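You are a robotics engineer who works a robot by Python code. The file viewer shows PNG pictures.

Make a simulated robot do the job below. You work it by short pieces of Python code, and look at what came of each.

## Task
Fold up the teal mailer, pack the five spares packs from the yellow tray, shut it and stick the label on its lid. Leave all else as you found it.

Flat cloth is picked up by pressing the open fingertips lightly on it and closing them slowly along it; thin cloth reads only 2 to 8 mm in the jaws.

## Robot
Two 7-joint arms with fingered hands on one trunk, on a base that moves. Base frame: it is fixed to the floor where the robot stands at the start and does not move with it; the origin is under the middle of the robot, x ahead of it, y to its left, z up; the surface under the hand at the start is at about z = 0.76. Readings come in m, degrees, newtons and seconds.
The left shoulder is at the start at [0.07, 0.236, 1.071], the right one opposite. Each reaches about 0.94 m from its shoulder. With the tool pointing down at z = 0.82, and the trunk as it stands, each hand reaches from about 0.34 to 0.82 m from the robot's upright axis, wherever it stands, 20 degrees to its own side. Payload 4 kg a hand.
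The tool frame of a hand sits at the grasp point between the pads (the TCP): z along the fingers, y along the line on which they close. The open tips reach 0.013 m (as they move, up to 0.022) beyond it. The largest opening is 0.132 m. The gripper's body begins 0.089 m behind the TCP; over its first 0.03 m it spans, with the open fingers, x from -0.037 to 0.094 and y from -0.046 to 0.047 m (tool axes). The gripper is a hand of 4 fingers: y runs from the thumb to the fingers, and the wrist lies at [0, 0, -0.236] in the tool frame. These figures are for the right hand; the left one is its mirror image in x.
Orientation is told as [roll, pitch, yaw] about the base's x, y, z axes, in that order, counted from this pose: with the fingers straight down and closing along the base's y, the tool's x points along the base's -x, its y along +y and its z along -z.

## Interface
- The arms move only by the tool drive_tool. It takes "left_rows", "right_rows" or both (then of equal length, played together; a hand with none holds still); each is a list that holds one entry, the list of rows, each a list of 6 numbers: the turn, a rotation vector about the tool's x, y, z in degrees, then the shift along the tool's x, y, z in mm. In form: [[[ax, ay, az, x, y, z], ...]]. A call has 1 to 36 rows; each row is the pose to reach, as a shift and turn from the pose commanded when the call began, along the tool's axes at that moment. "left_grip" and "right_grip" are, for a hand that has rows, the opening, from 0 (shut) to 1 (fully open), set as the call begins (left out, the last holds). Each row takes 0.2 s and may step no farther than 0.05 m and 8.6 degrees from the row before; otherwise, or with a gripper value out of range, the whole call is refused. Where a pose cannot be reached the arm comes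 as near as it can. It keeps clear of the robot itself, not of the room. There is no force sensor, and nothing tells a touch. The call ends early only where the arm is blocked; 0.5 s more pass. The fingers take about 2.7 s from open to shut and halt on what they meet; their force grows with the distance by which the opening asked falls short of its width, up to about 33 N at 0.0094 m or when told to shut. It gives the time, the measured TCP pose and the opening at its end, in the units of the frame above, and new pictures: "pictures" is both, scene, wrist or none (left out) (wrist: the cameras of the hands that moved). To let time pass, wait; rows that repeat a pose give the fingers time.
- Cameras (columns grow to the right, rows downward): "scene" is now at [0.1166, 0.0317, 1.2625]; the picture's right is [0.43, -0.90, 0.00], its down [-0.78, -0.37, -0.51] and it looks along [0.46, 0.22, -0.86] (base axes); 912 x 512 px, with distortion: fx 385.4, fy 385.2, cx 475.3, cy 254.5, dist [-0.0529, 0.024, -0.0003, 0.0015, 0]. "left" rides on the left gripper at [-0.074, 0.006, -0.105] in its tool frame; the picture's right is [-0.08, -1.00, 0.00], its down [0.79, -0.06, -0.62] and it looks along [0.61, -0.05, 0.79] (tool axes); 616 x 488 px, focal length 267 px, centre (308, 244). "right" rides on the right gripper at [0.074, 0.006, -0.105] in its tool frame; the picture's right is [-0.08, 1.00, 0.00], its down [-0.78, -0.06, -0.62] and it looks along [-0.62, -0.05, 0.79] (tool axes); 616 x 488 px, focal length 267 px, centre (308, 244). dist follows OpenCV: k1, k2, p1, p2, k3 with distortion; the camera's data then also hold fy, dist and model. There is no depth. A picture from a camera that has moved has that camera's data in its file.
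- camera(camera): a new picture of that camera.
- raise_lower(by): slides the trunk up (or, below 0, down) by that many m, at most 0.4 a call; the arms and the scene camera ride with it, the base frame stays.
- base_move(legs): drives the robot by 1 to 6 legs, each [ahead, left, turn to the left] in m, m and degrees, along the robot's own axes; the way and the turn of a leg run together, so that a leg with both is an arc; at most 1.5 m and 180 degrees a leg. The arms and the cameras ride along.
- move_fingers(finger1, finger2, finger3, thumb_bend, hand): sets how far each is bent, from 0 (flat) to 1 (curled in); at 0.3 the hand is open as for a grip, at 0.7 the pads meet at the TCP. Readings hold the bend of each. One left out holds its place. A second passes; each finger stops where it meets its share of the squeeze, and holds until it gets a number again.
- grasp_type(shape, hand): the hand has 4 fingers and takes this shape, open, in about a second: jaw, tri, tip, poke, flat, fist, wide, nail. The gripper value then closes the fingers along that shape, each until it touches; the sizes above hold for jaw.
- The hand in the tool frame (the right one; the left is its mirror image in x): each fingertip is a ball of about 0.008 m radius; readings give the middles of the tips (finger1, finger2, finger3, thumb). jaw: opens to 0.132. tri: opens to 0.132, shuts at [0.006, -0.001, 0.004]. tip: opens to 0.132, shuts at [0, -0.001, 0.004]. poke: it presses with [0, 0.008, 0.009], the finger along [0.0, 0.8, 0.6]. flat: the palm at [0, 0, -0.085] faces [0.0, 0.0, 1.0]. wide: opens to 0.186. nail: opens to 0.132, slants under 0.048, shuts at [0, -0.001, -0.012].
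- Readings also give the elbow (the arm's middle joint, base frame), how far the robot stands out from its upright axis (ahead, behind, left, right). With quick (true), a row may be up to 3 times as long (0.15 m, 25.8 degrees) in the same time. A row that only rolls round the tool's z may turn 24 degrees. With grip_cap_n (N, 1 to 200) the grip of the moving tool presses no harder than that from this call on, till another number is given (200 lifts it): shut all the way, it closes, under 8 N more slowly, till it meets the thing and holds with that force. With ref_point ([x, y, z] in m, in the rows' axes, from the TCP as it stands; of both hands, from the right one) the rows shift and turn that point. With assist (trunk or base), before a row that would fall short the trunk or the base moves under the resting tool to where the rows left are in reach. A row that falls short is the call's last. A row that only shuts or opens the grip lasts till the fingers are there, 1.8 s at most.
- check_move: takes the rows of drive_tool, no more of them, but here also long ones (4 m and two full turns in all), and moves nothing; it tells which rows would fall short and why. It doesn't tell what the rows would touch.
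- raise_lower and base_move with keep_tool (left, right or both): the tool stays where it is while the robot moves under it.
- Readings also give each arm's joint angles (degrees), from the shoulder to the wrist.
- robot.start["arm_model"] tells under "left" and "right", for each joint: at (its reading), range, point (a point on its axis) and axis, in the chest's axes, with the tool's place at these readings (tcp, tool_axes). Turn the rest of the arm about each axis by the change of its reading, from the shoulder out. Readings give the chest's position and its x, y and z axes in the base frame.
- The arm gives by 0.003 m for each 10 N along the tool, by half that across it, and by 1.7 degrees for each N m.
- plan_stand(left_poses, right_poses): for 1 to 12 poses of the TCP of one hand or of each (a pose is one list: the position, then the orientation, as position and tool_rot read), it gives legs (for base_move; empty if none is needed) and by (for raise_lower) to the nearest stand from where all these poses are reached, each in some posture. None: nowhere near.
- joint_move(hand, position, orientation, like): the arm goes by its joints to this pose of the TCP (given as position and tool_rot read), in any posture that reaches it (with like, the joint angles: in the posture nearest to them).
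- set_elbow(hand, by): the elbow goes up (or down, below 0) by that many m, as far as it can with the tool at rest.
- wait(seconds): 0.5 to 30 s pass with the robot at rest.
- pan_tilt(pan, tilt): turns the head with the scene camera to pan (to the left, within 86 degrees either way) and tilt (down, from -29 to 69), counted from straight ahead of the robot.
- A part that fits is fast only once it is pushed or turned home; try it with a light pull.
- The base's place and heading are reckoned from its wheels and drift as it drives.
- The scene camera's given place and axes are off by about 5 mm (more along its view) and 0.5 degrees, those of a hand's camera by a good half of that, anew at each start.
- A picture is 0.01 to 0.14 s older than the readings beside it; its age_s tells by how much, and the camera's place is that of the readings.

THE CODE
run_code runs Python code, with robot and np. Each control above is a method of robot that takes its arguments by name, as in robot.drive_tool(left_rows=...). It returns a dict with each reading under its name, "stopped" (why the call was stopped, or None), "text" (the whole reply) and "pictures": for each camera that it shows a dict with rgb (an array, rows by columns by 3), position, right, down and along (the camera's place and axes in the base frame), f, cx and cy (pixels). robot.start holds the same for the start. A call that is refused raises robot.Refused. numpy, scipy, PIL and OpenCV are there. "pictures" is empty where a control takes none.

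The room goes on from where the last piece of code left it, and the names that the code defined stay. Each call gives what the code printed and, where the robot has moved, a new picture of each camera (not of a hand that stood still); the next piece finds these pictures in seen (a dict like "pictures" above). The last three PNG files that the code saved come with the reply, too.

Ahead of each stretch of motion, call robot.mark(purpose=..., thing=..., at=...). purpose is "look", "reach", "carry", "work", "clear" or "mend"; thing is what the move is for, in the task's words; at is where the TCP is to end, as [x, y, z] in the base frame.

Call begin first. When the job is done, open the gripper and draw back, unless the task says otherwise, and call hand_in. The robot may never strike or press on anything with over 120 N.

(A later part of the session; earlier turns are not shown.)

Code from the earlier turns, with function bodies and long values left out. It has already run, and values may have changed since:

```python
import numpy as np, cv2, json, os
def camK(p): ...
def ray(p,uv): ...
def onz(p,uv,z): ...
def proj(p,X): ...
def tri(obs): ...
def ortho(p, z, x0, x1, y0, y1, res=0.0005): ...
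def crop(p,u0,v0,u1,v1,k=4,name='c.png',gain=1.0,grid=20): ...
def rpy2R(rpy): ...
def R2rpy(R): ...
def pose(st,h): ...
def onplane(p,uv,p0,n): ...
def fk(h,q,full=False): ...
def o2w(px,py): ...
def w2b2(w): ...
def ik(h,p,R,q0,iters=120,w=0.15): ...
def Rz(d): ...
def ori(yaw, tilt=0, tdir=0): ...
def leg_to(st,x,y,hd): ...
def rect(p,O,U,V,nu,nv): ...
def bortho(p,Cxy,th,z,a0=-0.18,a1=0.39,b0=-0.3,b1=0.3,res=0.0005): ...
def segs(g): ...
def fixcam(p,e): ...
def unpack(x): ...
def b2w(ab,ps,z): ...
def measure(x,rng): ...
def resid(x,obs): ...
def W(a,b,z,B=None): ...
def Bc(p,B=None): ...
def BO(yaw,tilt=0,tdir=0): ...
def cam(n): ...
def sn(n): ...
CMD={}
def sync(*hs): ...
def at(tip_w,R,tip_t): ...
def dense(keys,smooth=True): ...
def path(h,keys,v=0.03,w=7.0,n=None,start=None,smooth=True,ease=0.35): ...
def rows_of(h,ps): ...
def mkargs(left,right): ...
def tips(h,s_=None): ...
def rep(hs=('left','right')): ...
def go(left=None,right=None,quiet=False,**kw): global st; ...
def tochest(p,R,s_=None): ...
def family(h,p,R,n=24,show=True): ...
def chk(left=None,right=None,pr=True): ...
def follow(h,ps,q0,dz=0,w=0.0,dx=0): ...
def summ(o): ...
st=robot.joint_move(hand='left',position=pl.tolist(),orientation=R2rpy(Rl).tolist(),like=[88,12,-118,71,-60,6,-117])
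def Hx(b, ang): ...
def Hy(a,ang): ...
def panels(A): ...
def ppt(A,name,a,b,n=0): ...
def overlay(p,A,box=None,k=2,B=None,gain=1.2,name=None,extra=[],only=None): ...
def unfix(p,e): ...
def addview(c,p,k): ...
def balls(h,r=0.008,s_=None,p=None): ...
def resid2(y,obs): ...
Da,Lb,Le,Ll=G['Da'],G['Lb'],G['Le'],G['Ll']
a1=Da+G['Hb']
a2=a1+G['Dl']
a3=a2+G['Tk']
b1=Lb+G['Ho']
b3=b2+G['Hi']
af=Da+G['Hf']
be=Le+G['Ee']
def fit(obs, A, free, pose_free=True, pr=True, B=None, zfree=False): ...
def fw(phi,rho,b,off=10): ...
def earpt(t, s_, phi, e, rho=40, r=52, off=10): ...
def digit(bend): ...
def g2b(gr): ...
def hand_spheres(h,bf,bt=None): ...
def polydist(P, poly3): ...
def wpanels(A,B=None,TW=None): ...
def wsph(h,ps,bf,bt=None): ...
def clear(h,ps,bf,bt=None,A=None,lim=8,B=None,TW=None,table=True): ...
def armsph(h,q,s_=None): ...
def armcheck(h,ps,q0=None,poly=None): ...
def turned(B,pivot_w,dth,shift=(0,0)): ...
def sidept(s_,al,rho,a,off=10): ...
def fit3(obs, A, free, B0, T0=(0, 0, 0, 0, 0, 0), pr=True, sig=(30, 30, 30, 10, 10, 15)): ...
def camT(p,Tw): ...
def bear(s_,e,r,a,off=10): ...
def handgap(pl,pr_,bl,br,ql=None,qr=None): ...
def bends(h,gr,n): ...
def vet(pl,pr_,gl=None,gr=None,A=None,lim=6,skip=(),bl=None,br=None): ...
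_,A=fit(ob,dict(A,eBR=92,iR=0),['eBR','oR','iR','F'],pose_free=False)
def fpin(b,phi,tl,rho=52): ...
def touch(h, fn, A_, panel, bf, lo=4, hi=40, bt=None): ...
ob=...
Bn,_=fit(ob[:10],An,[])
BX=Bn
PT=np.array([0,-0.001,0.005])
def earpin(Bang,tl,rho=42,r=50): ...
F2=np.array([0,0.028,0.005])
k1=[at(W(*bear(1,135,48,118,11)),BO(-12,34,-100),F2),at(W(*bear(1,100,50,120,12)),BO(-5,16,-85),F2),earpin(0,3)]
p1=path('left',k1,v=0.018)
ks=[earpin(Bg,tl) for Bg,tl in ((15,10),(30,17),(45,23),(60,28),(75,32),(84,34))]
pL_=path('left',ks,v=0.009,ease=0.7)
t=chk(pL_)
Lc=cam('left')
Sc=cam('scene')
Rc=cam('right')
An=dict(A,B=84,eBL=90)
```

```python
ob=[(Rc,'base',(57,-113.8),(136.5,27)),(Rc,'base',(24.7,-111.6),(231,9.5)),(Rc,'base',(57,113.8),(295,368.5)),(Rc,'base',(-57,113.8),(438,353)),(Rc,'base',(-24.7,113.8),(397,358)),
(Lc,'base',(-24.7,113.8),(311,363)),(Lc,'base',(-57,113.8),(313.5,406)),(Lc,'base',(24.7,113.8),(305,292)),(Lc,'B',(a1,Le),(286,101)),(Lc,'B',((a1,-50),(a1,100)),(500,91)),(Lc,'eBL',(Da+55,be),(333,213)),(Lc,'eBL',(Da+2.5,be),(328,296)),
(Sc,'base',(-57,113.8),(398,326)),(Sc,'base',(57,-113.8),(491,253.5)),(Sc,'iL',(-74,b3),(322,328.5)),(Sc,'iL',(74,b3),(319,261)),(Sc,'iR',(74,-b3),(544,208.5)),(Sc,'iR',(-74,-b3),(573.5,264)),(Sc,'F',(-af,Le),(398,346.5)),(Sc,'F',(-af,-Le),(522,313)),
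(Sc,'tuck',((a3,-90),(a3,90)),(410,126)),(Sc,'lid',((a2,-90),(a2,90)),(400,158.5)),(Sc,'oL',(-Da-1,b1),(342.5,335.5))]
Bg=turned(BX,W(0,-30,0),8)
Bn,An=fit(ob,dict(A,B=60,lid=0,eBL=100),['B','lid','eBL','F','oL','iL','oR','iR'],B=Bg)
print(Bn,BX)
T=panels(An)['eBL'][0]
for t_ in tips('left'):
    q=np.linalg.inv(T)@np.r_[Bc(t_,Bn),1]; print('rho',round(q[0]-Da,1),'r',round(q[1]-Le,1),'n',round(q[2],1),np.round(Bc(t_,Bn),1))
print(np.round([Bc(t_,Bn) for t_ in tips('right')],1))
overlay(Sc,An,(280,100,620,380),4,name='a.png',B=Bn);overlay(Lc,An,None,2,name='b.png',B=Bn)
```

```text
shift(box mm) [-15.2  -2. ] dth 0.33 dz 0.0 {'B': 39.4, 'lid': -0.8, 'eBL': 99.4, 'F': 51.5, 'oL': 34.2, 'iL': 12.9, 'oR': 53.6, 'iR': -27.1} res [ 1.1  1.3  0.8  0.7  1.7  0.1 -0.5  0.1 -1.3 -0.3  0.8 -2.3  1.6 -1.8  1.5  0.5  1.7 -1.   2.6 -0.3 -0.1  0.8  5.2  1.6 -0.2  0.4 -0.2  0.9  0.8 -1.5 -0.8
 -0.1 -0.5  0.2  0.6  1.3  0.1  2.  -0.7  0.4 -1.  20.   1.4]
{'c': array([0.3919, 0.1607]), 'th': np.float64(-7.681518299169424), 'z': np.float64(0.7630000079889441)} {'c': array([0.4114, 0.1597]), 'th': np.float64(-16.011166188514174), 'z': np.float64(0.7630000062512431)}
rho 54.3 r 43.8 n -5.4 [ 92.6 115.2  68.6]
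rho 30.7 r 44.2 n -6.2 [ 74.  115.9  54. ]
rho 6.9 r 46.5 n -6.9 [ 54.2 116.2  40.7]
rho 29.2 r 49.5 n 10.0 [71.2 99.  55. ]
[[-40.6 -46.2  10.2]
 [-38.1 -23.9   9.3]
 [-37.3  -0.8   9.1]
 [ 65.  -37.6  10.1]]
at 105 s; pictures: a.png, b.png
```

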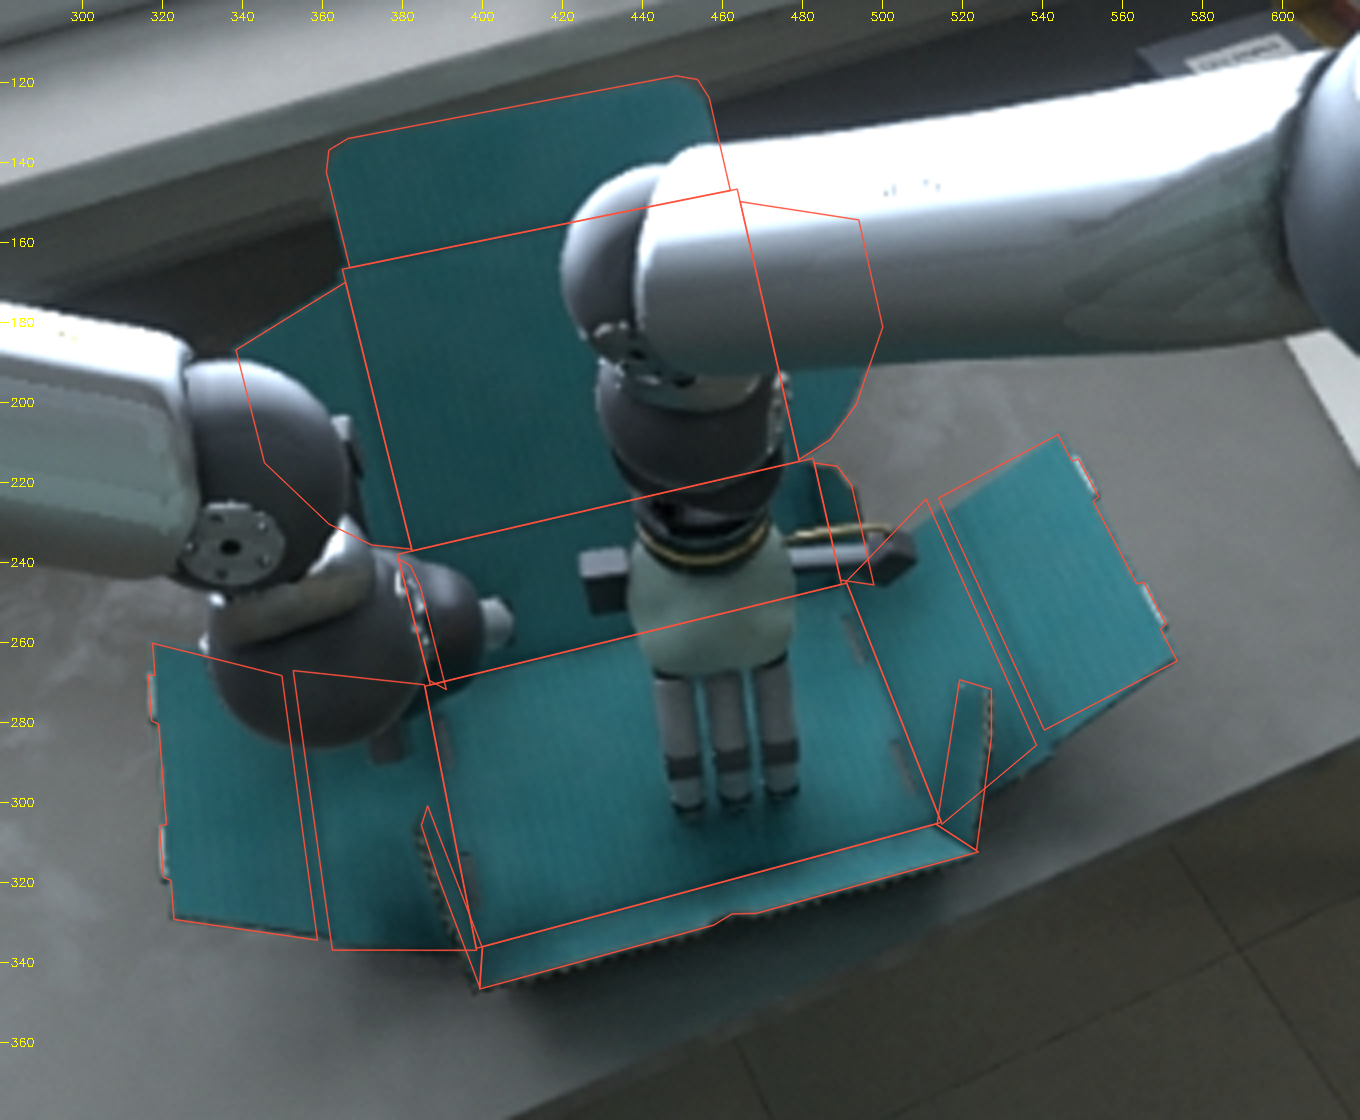

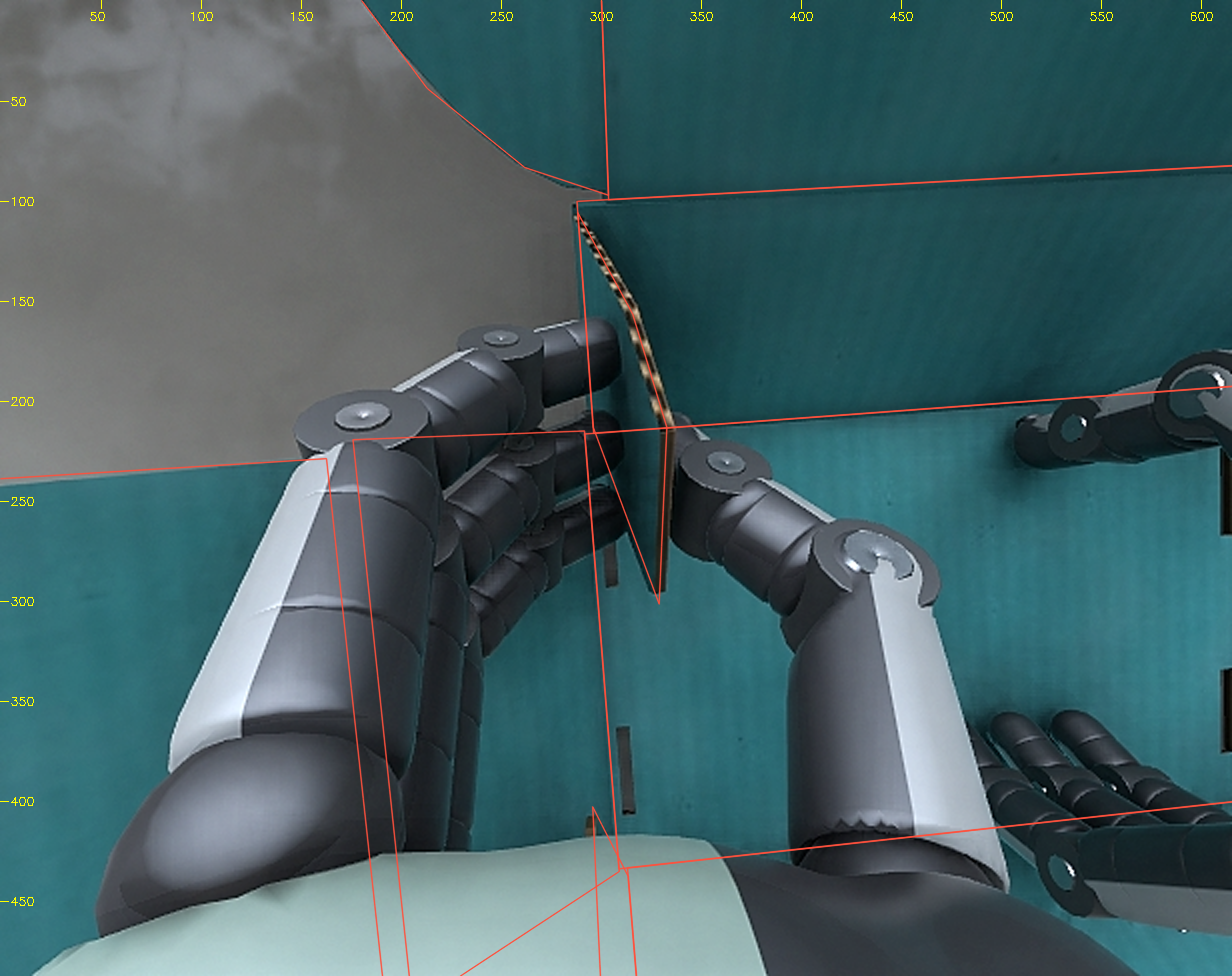

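```python
BX=Bn; A.update(B=22,lid=0,eBL=88,F=50,oL=42,iL=-4,oR=44,iR=-10)
Lmeas=pose(st,'left'); CMDL=CMD['left']
for t0 in (-20,-26,-32):
  for dz in (0,-0.06):
    ks=[earpin(Bg,t0+Bg-22,rho=46,r=50) for Bg in (22,35,50,65,80,91)]
    pp=path('left',[ks[0]],start=Lmeas,v=0.02)+path('left',ks[1:],start=ks[0],v=0.012)
    o=follow('left',pp,st['left_joint angles'],dz); print(t0,dz,summ(o))
  print([clear('left',ks[-1],0.7,A=dict(A,B=91,F=f_,eBL=90),lim=8) for f_ in (50,70,90)], clear('left',ks[0],0.6,A=A,lim=15))
```

```text
-20 0 err 0.009 margins [78. 30. 15. 32.  1. 51. 39.] end [  82.   14. -131.  110.  -83.  -64.  -47.]
-20 -0.06 err 0.001 margins [72. 29.  9. 24.  1. 62. 38.] end [  97.    6. -138.  120.  -83.  -53.  -36.]
[{'eFL': ('palm', -1.8), 'eBL': ('f3.2', -1.0), 'oL': ('f3.1', 1.7)}, {'eBL': ('f3.2', -1.0), 'oL': ('f3.1', 1.7)}, {'eFL': ('f3.2', 4.0), 'eBL': ('f3.2', -1.0), 'oL': ('f3.1', 1.7)}] {'eBL': ('f3.2', 13.4)}
-26 0 err 0.084 margins [75. 23.  1. 30. 10. 44. 36.] end [  86.   18. -130.  112.  -73.  -58.  -61.]
-26 -0.06 err 0.056 margins [71. 24.  1. 24.  2. 44. 34.] end [  93.   19. -127.  120.  -82.  -52.  -53.]
[{'eFL': ('palm', 4.5), 'eBL': ('f3.2', -1.0), 'oL': ('f3.1', 3.9)}, {'eBL': ('f3.2', -1.0), 'oL': ('f3.1', 3.9)}, {'eFL': ('f3.2', 3.2), 'eBL': ('f3.2', -1.0), 'oL': ('f3.1', 3.9)}] {'eBL': ('f3.2', 13.3)}
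-32 0 err 0.180 margins [71. 23.  1. 27. 11. 30. 36.] end [  92.   19. -134.  113.  -63.  -49.  -67.]
-32 -0.06 err 0.167 margins [65. 24.  1. 24.  1. 31. 32.] end [ 101.   19. -131.  120.  -69.  -43.  -62.]
[{'eBL': ('f1.2', -1.0), 'oL': ('f3.1', 6.1)}, {'eBL': ('f1.2', -1.0), 'oL': ('f3.1', 6.1)}, {'eFL': ('f3.2', 2.5), 'eBL': ('f1.2', -1.0), 'oL': ('f3.1', 6.1)}] {'eBL': ('f3.2', 13.3)}
at 105 s; pictures: none, as the robot has not moved
```

```python
Rv=BO(90,0,0)
tgt=earpin(22,-12,rho=46,r=50)
pL_=[Lmeas]*3+path('left',[tgt],start=Lmeas,v=0.012,w=6)
pr0=CMD['right']
pR_=[pr0]*4+[(pr0[0]+[0,0,0.009],pr0[1]),(W(4,-30,19),BO(86,0,0)),(W(-4,-28,18),Rv),(W(-4,-28,12),Rv),(W(-4,-28,8),Rv)]
t=vet(pL_,pR_,0.22,None,A=A,skip=('base','table')); assert 'every row' in t
robot.mark(purpose="mend",thing="left back ear of the teal mailer (grip anew)",at=tgt[0].tolist())
go(pL_,pR_,left_grip=0.22)
Lc=cam('left'); Sc=cam('scene'); Rc=cam('right')
overlay(Sc,A,(280,100,620,380),4,name='a.png');overlay(Lc,A,None,2,name='b.png')
```

```text
left err 0.000 margins [78. 41. 22. 35. 15. 69. 51.] end [  90.   18. -121.   58.  -69.   26. -121.] arm-obstacle mm 517
   left 0 {'eBL': ('f2.2', -8.9)}
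   left 1 {'eBL': ('f1.2', -6.8)}
   left 2 {'eBL': ('f1.2', -1.9)}
   left 3 {'eBL': ('f1.2', 1.9)}
   left 4 {'eBL': ('f1.2', 3.0)}
   left 5 {'eBL': ('f1.2', 4.1)}
   left 6 {'eBL': ('f1.2', 5.4)}
right err 0.000 margins [ 82.  18.  22.  62.  26. 105. 142.] end [  87.   -4. -125.   70.  -56.    9.  -30.] arm-obstacle mm 393
   right 0 {'B': ('th.2', 4.9)}
   right 1 {'B': ('th.2', 4.9)}
   right 2 {'B': ('th.2', 4.9)}
   right 3 {'B': ('th.2', 4.9)}
hand gap (33, 'palm', 'aux', 4)
CHECK 13 9 every row is in reach
t 108.7 stopped None trunk 1.2685
left tcp(box) [103.2 118.7  67.3] err mm [-0.3  0.7 -1.2] deg [ 0.2 -0.2 -0.2] w 0.0276 bend [0.61, 0.61, 0.61, 0.62]
   tips [[125.6, 141.3, 58.4], [101.8, 141.4, 61.2], [79.6, 140.7, 65.8], [102.0, 94.8, 63.6]] q [89.9, 18.6, -120.2, 59.6, -69.6, 24.7, -121.4]
right tcp(box) [ -2.8 -29.9  13. ] err mm [ 1.2 -1.9  5. ] deg [-0.1  0.4  0.1] w 0.0928 bend [0.42, 0.42, 0.42, 0.42]
   tips [[-56.1, -52.8, 8.6], [-56.6, -30.1, 8.2], [-57.1, -7.2, 8.7], [52.2, -29.2, 8.6]] q [87.8, -3.8, -124.3, 69.8, -57.2, 9.1, -29.7]
at 109 s; pictures: scene, right, left, a.png, b.png
```

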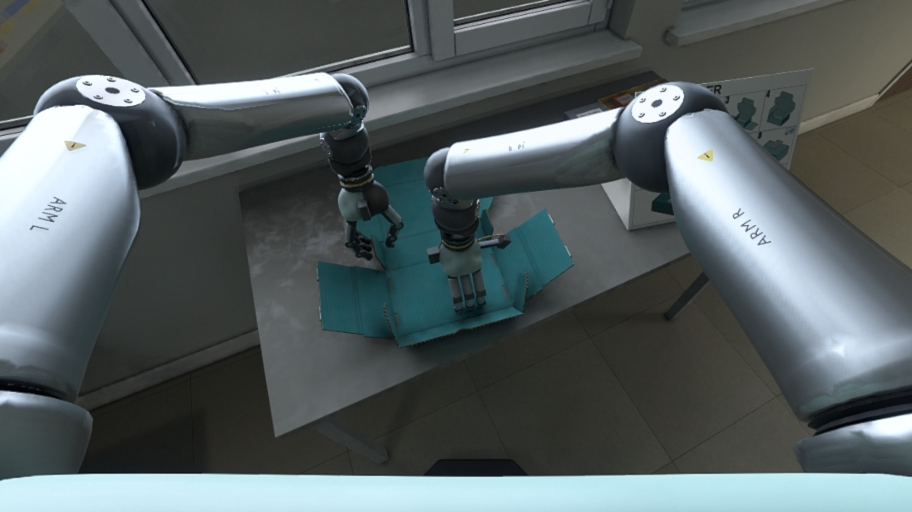

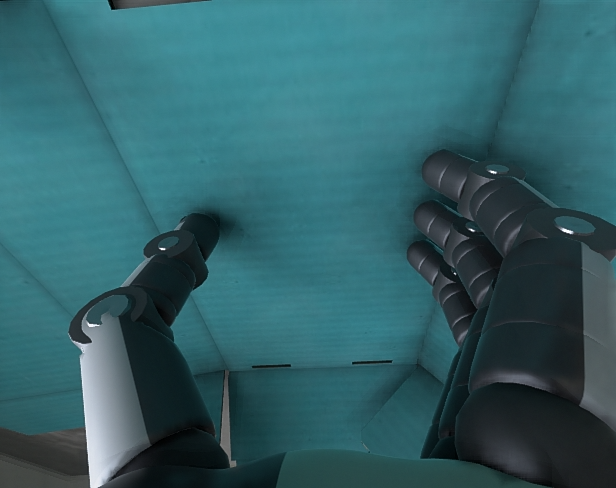

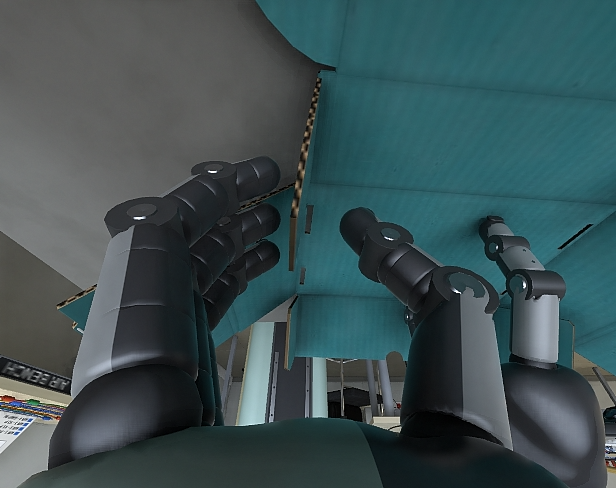

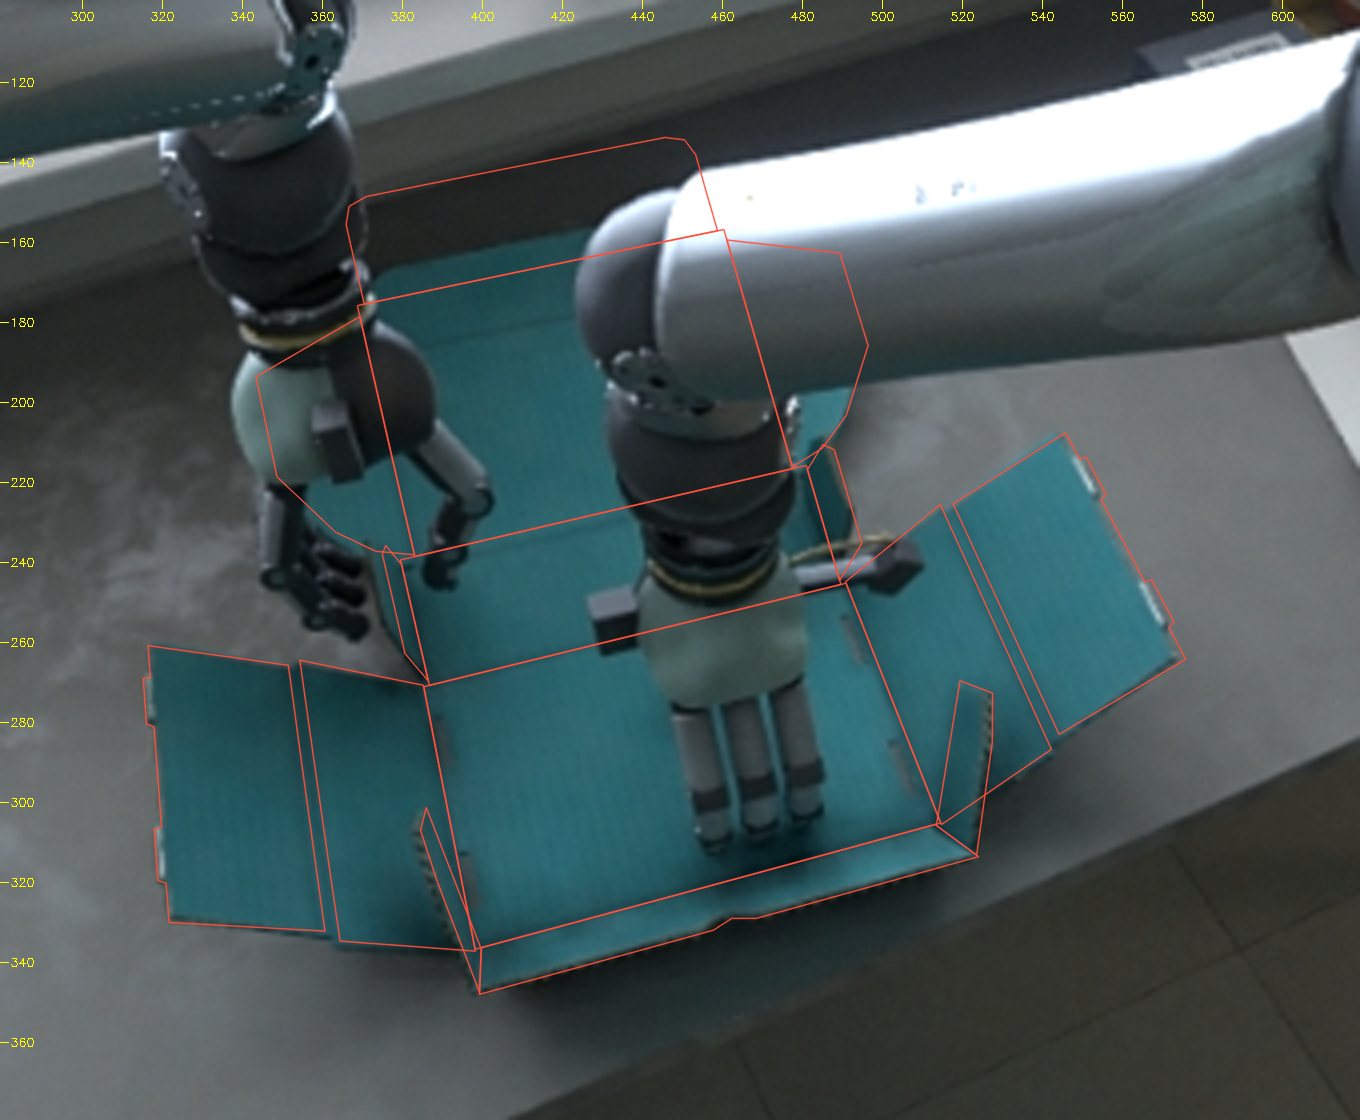

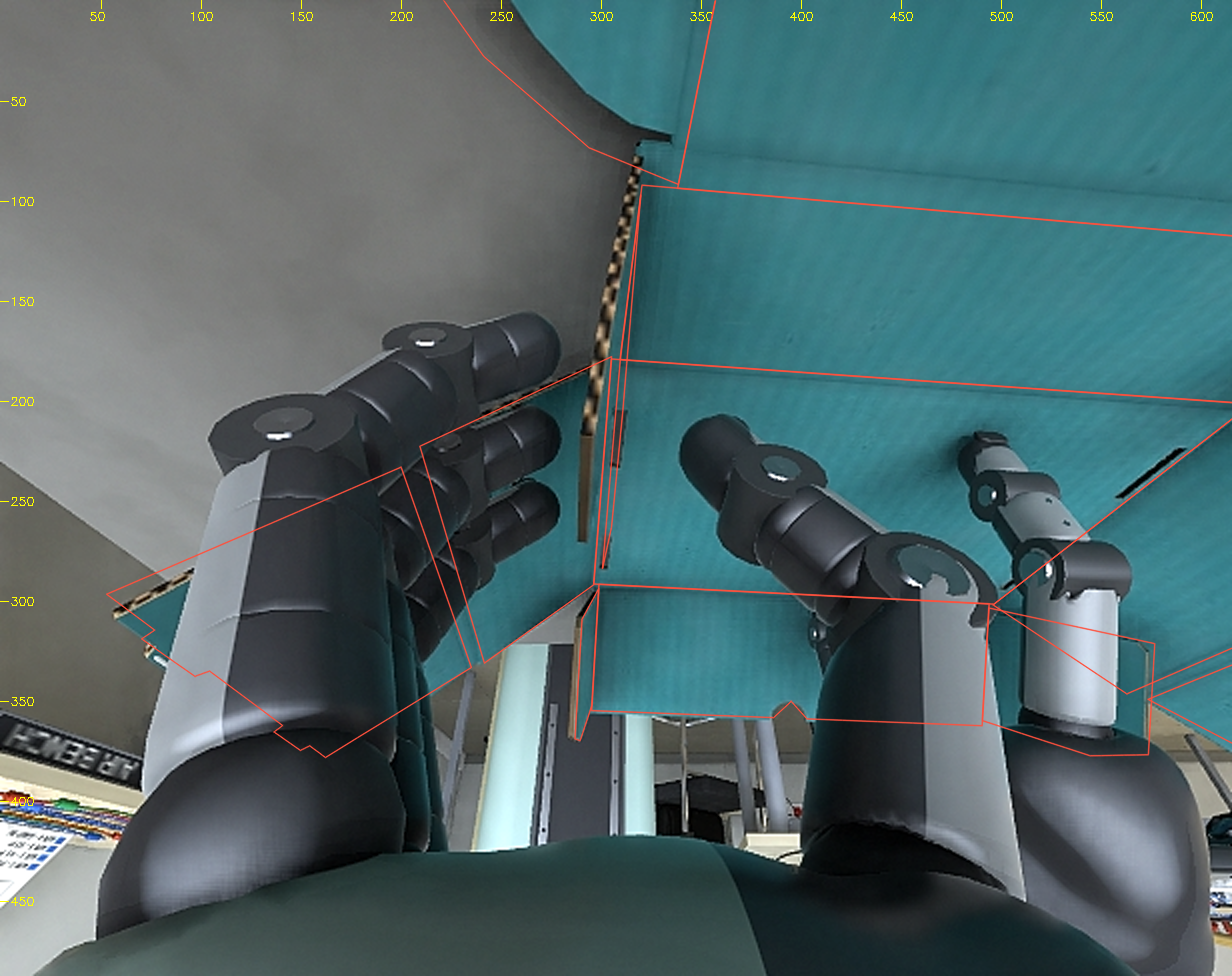

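```python
ob=[(Lc,'B',(a1,Le),(319,70)),(Lc,'B',((a1,-50),(a1,100)),(500,88)),(Lc,'eBL',(Da+55,be),(293,216)),(Lc,'eBL',(Da+2.5,be),(290,270)),(Lc,'base',((Da,-100),(Da,100)),(450,191)),(Lc,'base',(57,113.8),(310.5,205)),(Lc,'base',(57,-113.8),(589,224)),(Rc,'base',(57,113.8),(252,366.5)),(Rc,'base',(-57,113.8),(392,361.5)),(Rc,'base',(57,-111.6),(113,9))]
Bn,An=fit(ob,dict(A,B=7),['B','eBL']); BX=Bn; B0_=An['B']; A['B']=B0_
tgt=earpin(B0_,-10,rho=46,r=50)
pL_=path('left',[tgt],n=3); t=chk(pL_); assert 'every row' in t
go(pL_,None,left_grip=0.12)
st=robot.move_fingers(finger1=0.665,finger2=0.72,finger3=0.665,thumb_bend=0.70,hand='left'); rep(['left']); print(st['left_fingertips'])
ks=[earpin(Bg,tl,rho=46,r=50) for Bg,tl in ((B0_+12,-6),(B0_+28,0))]
pL_=path('left',ks,v=0.008,ease=0.7); t=chk(pL_); assert 'every row' in t
robot.mark(purpose="work",thing="back wall of the teal mailer",at=earpin(90,33,46)[0].tolist())
go(pL_,None)
Lc=cam('left'); Sc=cam('scene'); Rc=cam('right')
An=dict(A,B=B0_+28,eBL=90)
overlay(Sc,An,(280,100,620,380),4,name='a.png');overlay(Lc,An,None,2,name='b.png')
```

```text
shift(box mm) [-1.7  1. ] dth -0.18 dz 0.0 {'B': 8.5, 'eBL': 83.7} res [ 0.4  0.7  0.5 -0.3 -0.3  0.3  3.4  0.2 -0.5 -1.2 -0.5 -1.3  1.   0.3 -1.1 -0.2  0.1 -0.3]
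CHECK 3 0 every row is in reach
t 109.8 stopped None trunk 1.2686
left tcp(box) [117.3 116.9  59.6] err mm [-0.3 -1.  -1.6] deg [ 0.  -0.   0.1] w 0.0148 bend [0.67, 0.67, 0.67, 0.66]
   tips [[138.8, 130.9, 51.0], [116.9, 129.7, 54.7], [94.2, 130.0, 58.4], [117.3, 102.9, 57.1]] q [89.1, 17.9, -120.9, 57.1, -68.1, 24.0, -122.2]
t 111.3 stopped None trunk 1.2685
left tcp(box) [117.3 116.8  59.3] err mm [-0.3 -1.1 -1.9] deg [-0.1 -0.   0.1] w 0.019 bend [0.66, 0.71, 0.66, 0.7]
   tips [[138.8, 130.8, 50.7], [116.6, 122.8, 56.2], [93.6, 131.3, 58.5], [117.2, 105.2, 55.0]] q [89.1, 17.9, -120.9, 57.1, -68.0, 24.0, -122.2]
[[-0.0227, 0.0139, 0.0047], [0.0002, 0.006, 0.0032], [0.0232, 0.0145, 0.0049], [-0.0006, -0.0116, 0.0043]]
CHECK 6 0 every row is in reach
t 113.1 stopped None trunk 1.2692
left tcp(box) [ 86.5 118.   70.8] err mm [ 0.6  0.1 -1.8] deg [ 0.1 -0.2  0.1] w 0.0183 bend [0.66, 0.71, 0.66, 0.69]
   tips [[109.2, 132.0, 66.2], [86.3, 125.3, 66.4], [63.3, 132.5, 65.8], [85.2, 107.8, 67.4]] q [92.0, 28.0, -116.6, 83.0, -64.7, 4.4, -107.9]
at 113 s; pictures: scene, left, a.png, b.png
```

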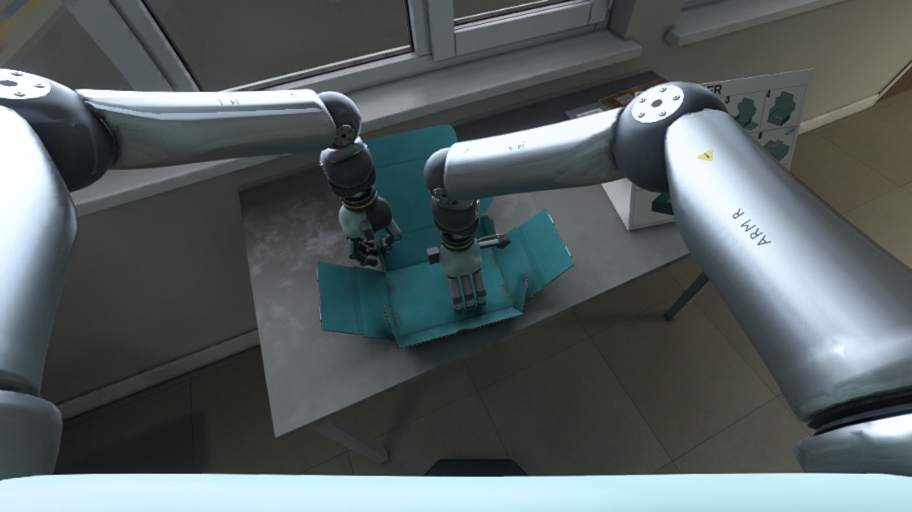

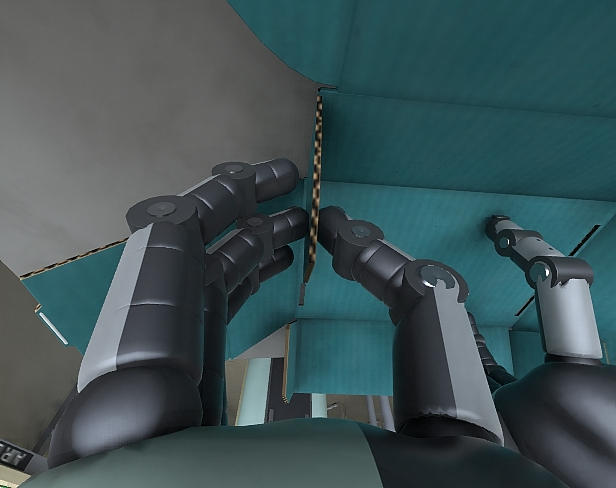

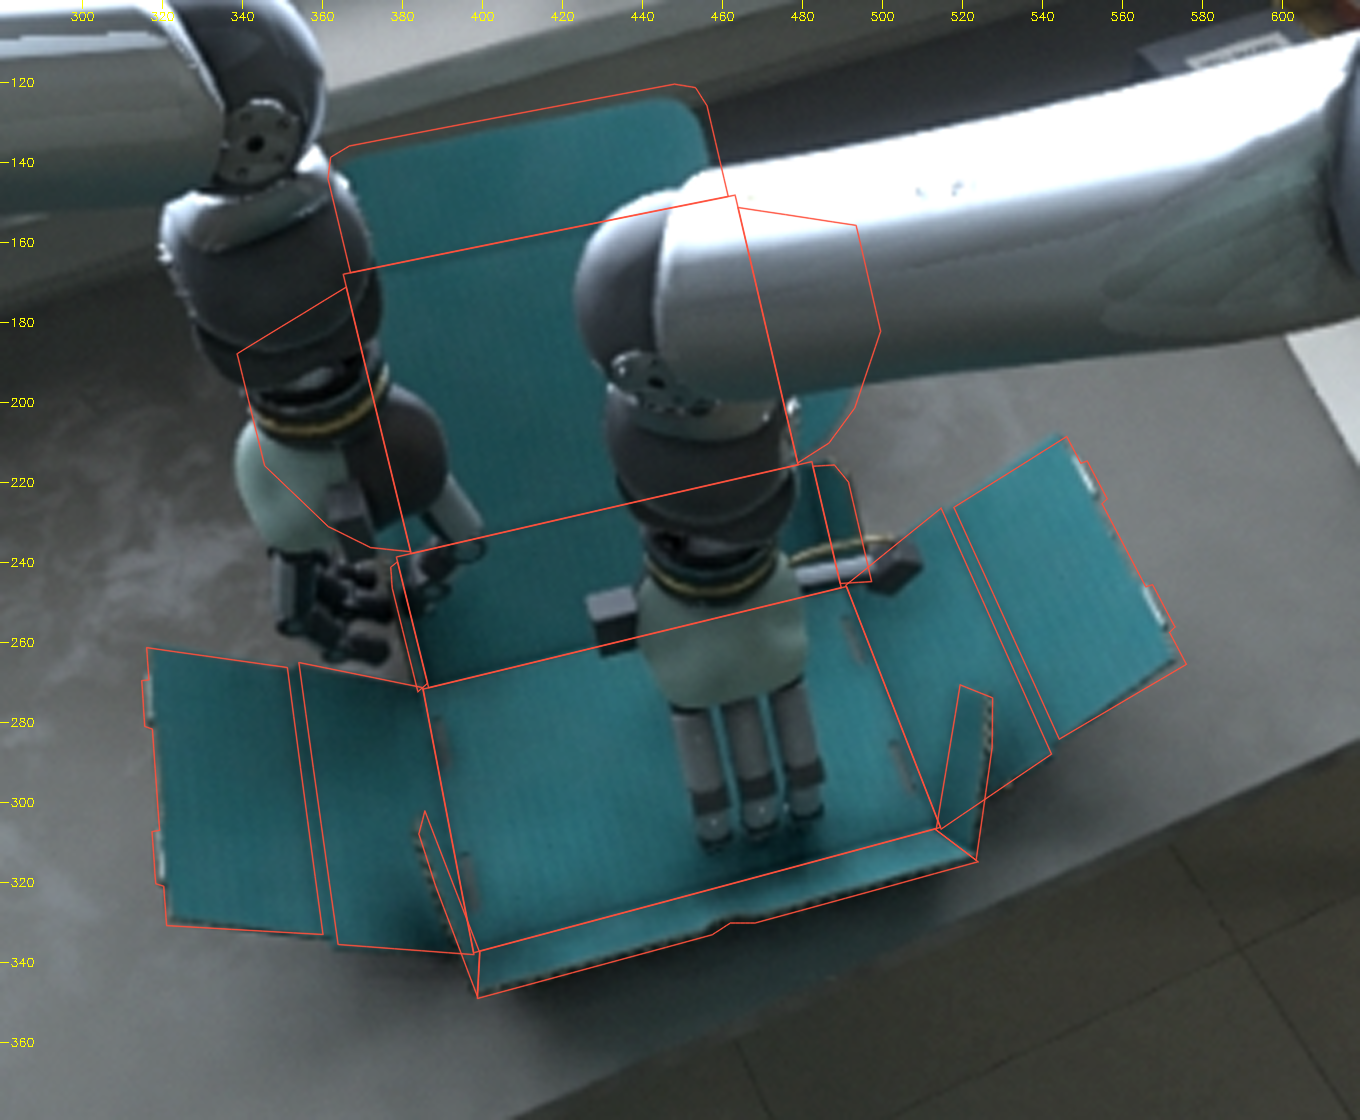

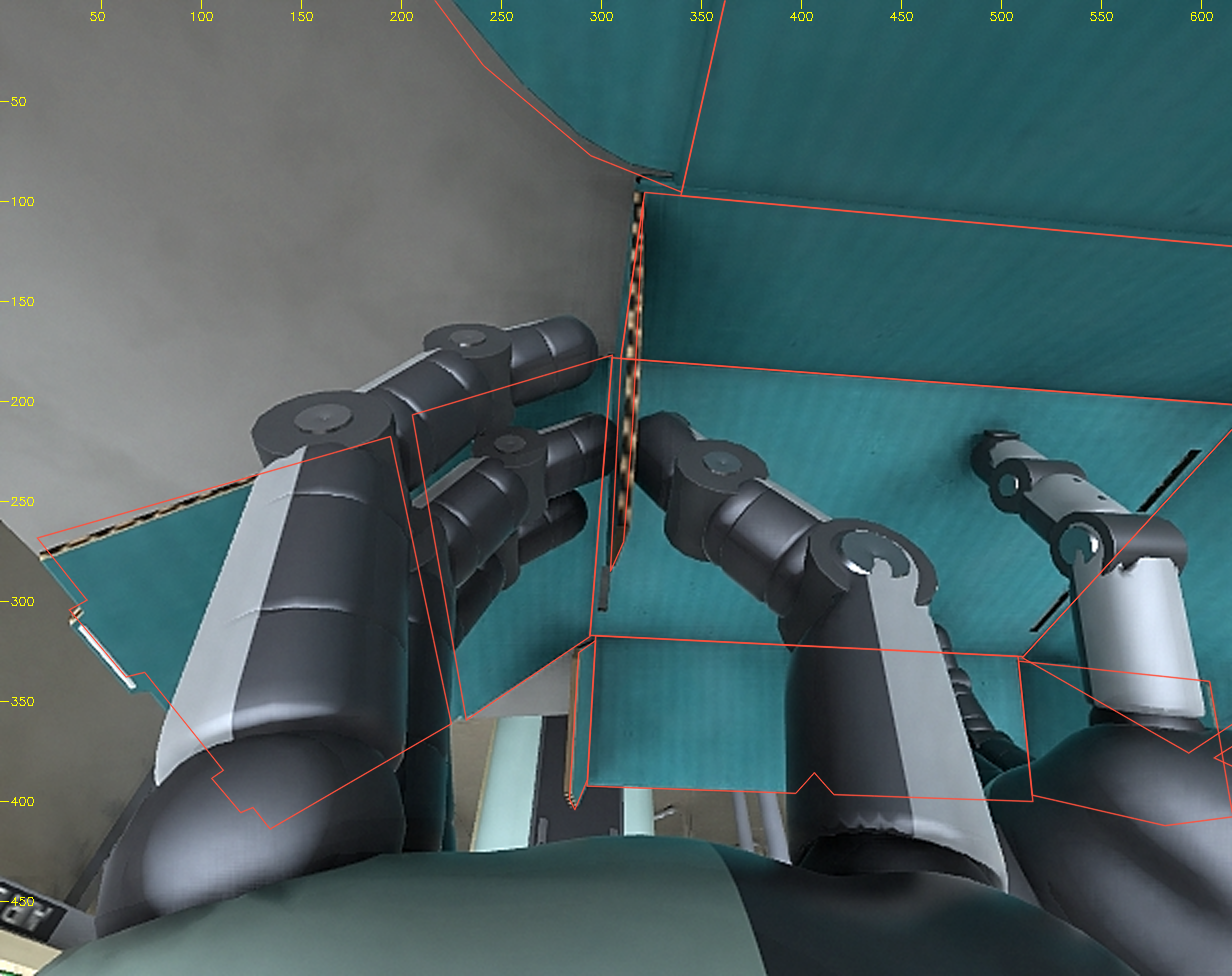

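```python
import inspect
A['B']=35
ps=cam('scene'); pl_=cam('left'); pr_=cam('right')
overlay(ps,A,(200,60,760,480),2,name='s.png'); overlay(pl_,A,None,2,name='l.png'); overlay(pr_,A,None,2,name='r.png')
rep()
```

```text
t 113.1 stopped None trunk 1.2692
left tcp(box) [ 86.5 118.   70.8] err mm [ 0.6  0.1 -1.8] deg [ 0.1 -0.2  0.1] w 0.0183 bend [0.66, 0.71, 0.66, 0.69]
   tips [[109.2, 132.0, 66.2], [86.3, 125.3, 66.4], [63.3, 132.5, 65.8], [85.2, 107.8, 67.4]] q [92.0, 28.0, -116.6, 83.0, -64.7, 4.4, -107.9]
right tcp(box) [ -0.  -30.   12.6] err mm [ 2.2 -1.   4.6] deg [-0.2  0.3  0.4] w 0.0918 bend [0.42, 0.42, 0.42, 0.42]
   tips [[-53.1, -53.3, 8.2], [-53.7, -30.3, 7.6], [-54.1, -7.7, 8.5], [55.8, -28.6, 8.3]] q [87.8, -3.8, -124.3, 69.9, -57.1, 9.0, -29.8]
at 113 s; pictures: s.png, l.png, r.png
```

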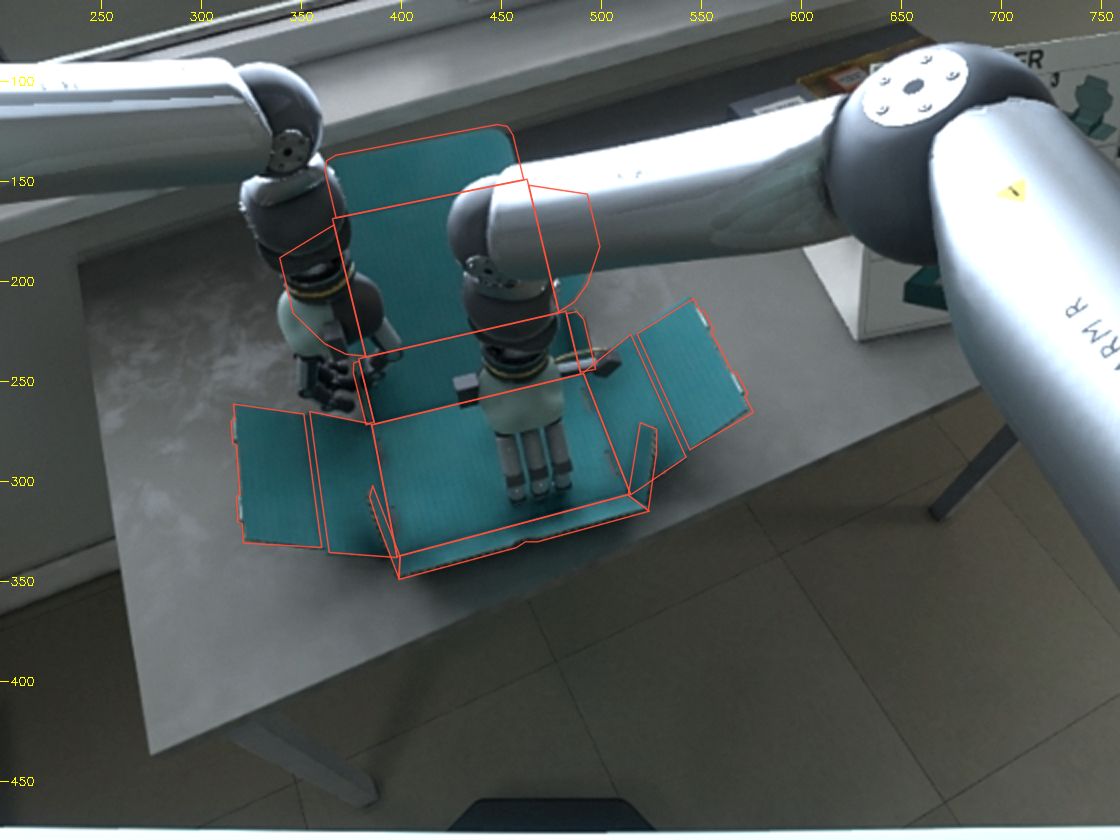

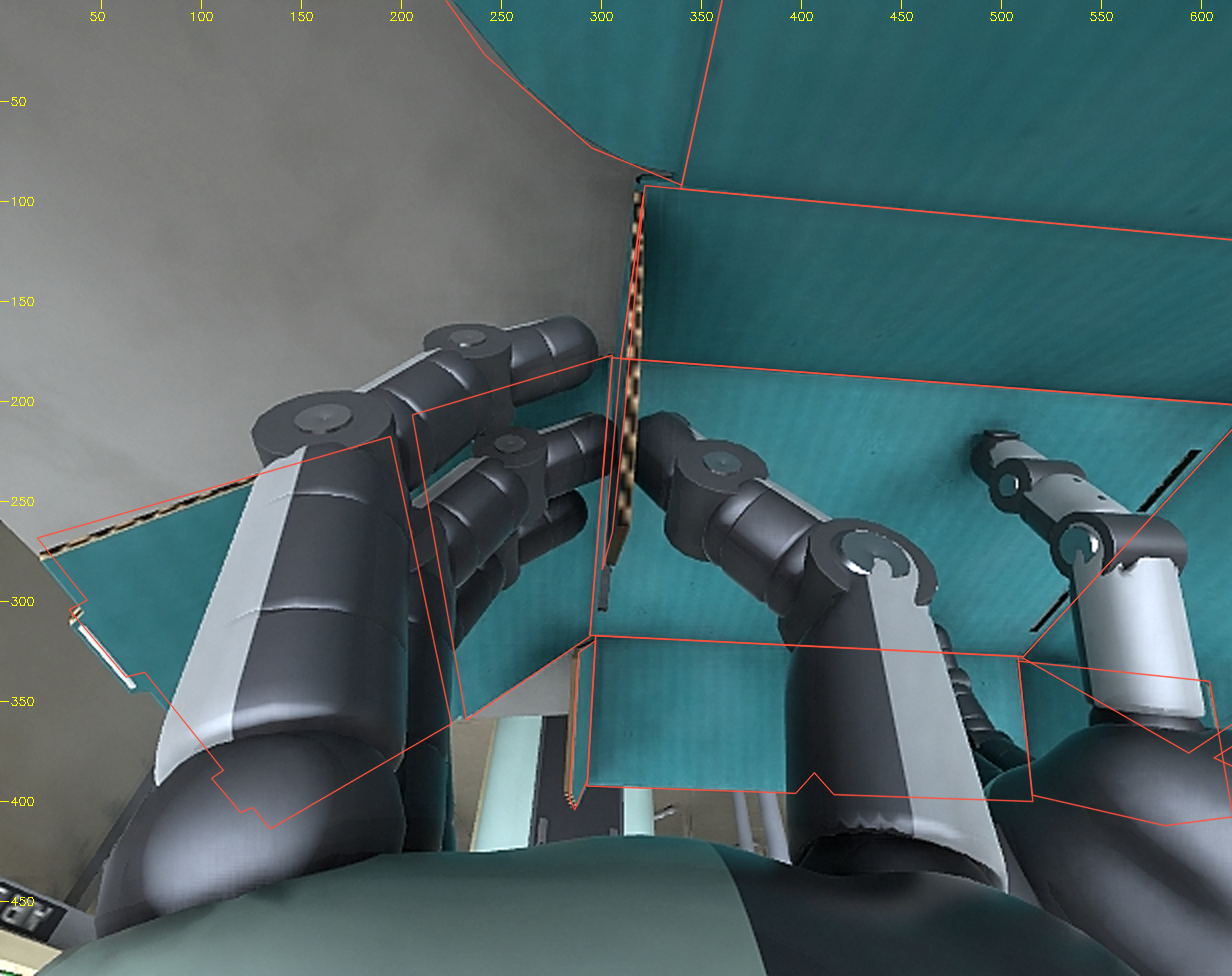

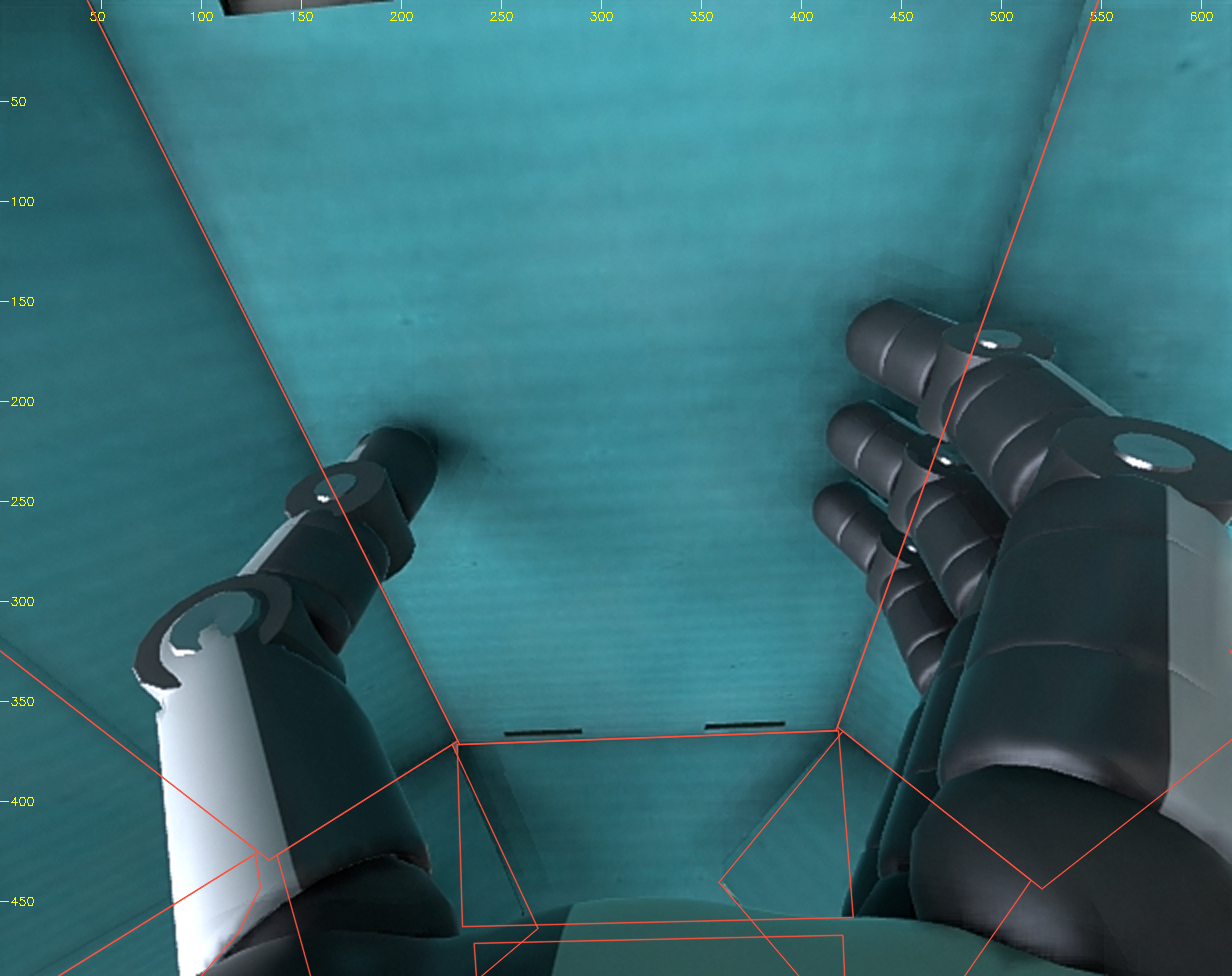

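```python
for tlE in (26,30,33):
    keys=[earpin(Bg,tl,rho=46,r=50) for Bg,tl in zip(np.linspace(36.5,91,7)[1:],np.linspace(0,tlE,7)[1:])]
    print('tilt',tlE)
    for Bg,k in zip(np.linspace(36.5,91,7)[1:],keys):
        A2=dict(A,B=Bg,eBL=90)
        print(round(Bg),np.round(Bc(k[0])),clear('left',k,[0.665,0.71,0.665],0.7,A=A2,lim=20), 'R',clear('right',pose(st,'right'),0.42,A=A2,lim=10))
    o=armcheck('left',path('left',keys))
```

```text
tilt 26
46 [ 75. 118.  73.] {'eBL': ('f2.2', -1.9)} R {'base': ('th.2', -1.7), 'table': ('th.2', 0.3)}
55 [ 64. 118.  71.] {'eBL': ('f2.2', -1.9)} R {'base': ('th.2', -1.7), 'table': ('th.2', 0.3)}
64 [ 53. 118.  68.] {'eBL': ('f2.2', -1.9)} R {'base': ('th.2', -1.7), 'table': ('th.2', 0.3)}
73 [ 43. 118.  63.] {'eBL': ('f2.2', -1.9)} R {'base': ('th.2', -1.7), 'table': ('th.2', 0.3)}
82 [ 34. 118.  57.] {'eBL': ('f2.2', -1.9), 'oL': ('f3.1', 15.6)} R {'base': ('th.2', -1.7), 'table': ('th.2', 0.3)}
91 [ 26. 118.  50.] {'lid': ('cam', 12.8), 'eFL': ('f3.2', 19.9), 'eBL': ('f2.2', -1.9), 'wL': ('cam', 9.1), 'oL': ('f3.1', 8.4), 'iL': ('f3.1', 16.4)} R {'base': ('th.2', -1.7), 'B': ('th.1', 9.0), 'table': ('th.2', 0.3)}
left err 0.000 margins [77. 52. 25. 33. 20. 77. 68.] end [  89.   29. -122.  111.  -63.  -38.  -83.] arm-obstacle mm 535
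tilt 30
46 [ 75. 118.  73.] {'eBL': ('f2.2', -1.9)} R {'base': ('th.2', -1.7), 'table': ('th.2', 0.3)}
55 [ 64. 118.  71.] {'eBL': ('f2.2', -1.9)} R {'base': ('th.2', -1.7), 'table': ('th.2', 0.3)}
64 [ 53. 118.  68.] {'eBL': ('f2.2', -1.9)} R {'base': ('th.2', -1.7), 'table': ('th.2', 0.3)}
73 [ 43. 118.  63.] {'eBL': ('f2.2', -1.9)} R {'base': ('th.2', -1.7), 'table': ('th.2', 0.3)}
82 [ 33. 118.  57.] {'eBL': ('f2.2', -1.9), 'oL': ('f3.1', 14.4), 'iL': ('f3.1', 19.8)} R {'base': ('th.2', -1.7), 'table': ('th.2', 0.3)}
91 [ 25. 118.  49.] {'eBL': ('f2.2', -1.9), 'wL': ('cam', 18.6), 'oL': ('f3.1', 7.0), 'iL': ('f3.1', 15.2)} R {'base': ('th.2', -1.7), 'B': ('th.1', 9.0), 'table': ('th.2', 0.3)}
left err 0.000 margins [77. 51. 24. 32. 20. 72. 68.] end [  89.   28. -123.  112.  -64.  -43.  -80.] arm-obstacle mm 534
tilt 33
46 [ 75. 118.  73.] {'eBL': ('f2.2', -1.9)} R {'base': ('th.2', -1.7), 'table': ('th.2', 0.3)}
55 [ 63. 118.  71.] {'eBL': ('f2.2', -1.9)} R {'base': ('th.2', -1.7), 'table': ('th.2', 0.3)}
64 [ 53. 118.  68.] {'eBL': ('f2.2', -1.9)} R {'base': ('th.2', -1.7), 'table': ('th.2', 0.3)}
73 [ 43. 118.  63.] {'eBL': ('f2.2', -1.9)} R {'base': ('th.2', -1.7), 'table': ('th.2', 0.3)}
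82 [ 33. 118.  57.] {'eBL': ('f2.2', -1.9), 'oL': ('f3.1', 13.4), 'iL': ('f3.1', 19.2)} R {'base': ('th.2', -1.7), 'table': ('th.2', 0.3)}
91 [ 25. 118.  49.] {'eFL': ('palm', 18.5), 'eBL': ('f2.2', -1.9), 'oL': ('f3.1', 5.8), 'iL': ('f3.1', 14.5)} R {'base': ('th.2', -1.7), 'B': ('th.1', 9.0), 'table': ('th.2', 0.3)}
left err 0.000 margins [77. 49. 23. 31. 19. 68. 68.] end [  88.   26. -124.  113.  -65.  -47.  -77.] arm-obstacle mm 534
at 113 s; pictures: none, as the robot has not moved
```

```python
keys=[earpin(Bg,tl,rho=46,r=50) for Bg,tl in zip(np.linspace(36.5,90,7)[1:],np.linspace(0,32,7)[1:])]
pl=path('left',keys,v=0.012,w=5); chk(pl,None)
robot.mark(purpose='work',thing='mailer back wall',at=list(map(float,keys[-1][0])))
go(pl,None)
A['B']=90;A['eBL']=90
ps=cam('scene'); pl_=cam('left'); pr_=cam('right')
overlay(ps,A,(200,40,760,460),2,name='s.png'); overlay(pl_,A,None,2,name='l.png'); overlay(pr_,A,None,2,name='r.png')
```

```text
CHECK 8 0 every row is in reach
t 115.1 stopped None trunk 1.2702
left tcp(box) [ 26.  118.2  50.4] err mm [0.  0.2 0.2] deg [-0.1 -0.1  0.4] w 0.0182 bend [0.66, 0.71, 0.66, 0.69]
   tips [[47.6, 132.2, 58.5], [28.1, 125.5, 46.6], [8.8, 132.5, 33.9], [26.8, 108.0, 46.8]] q [88.3, 26.8, -124.2, 112.9, -64.6, -46.1, -77.4]
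at 115 s; pictures: scene, left, s.png, l.png, r.png
```

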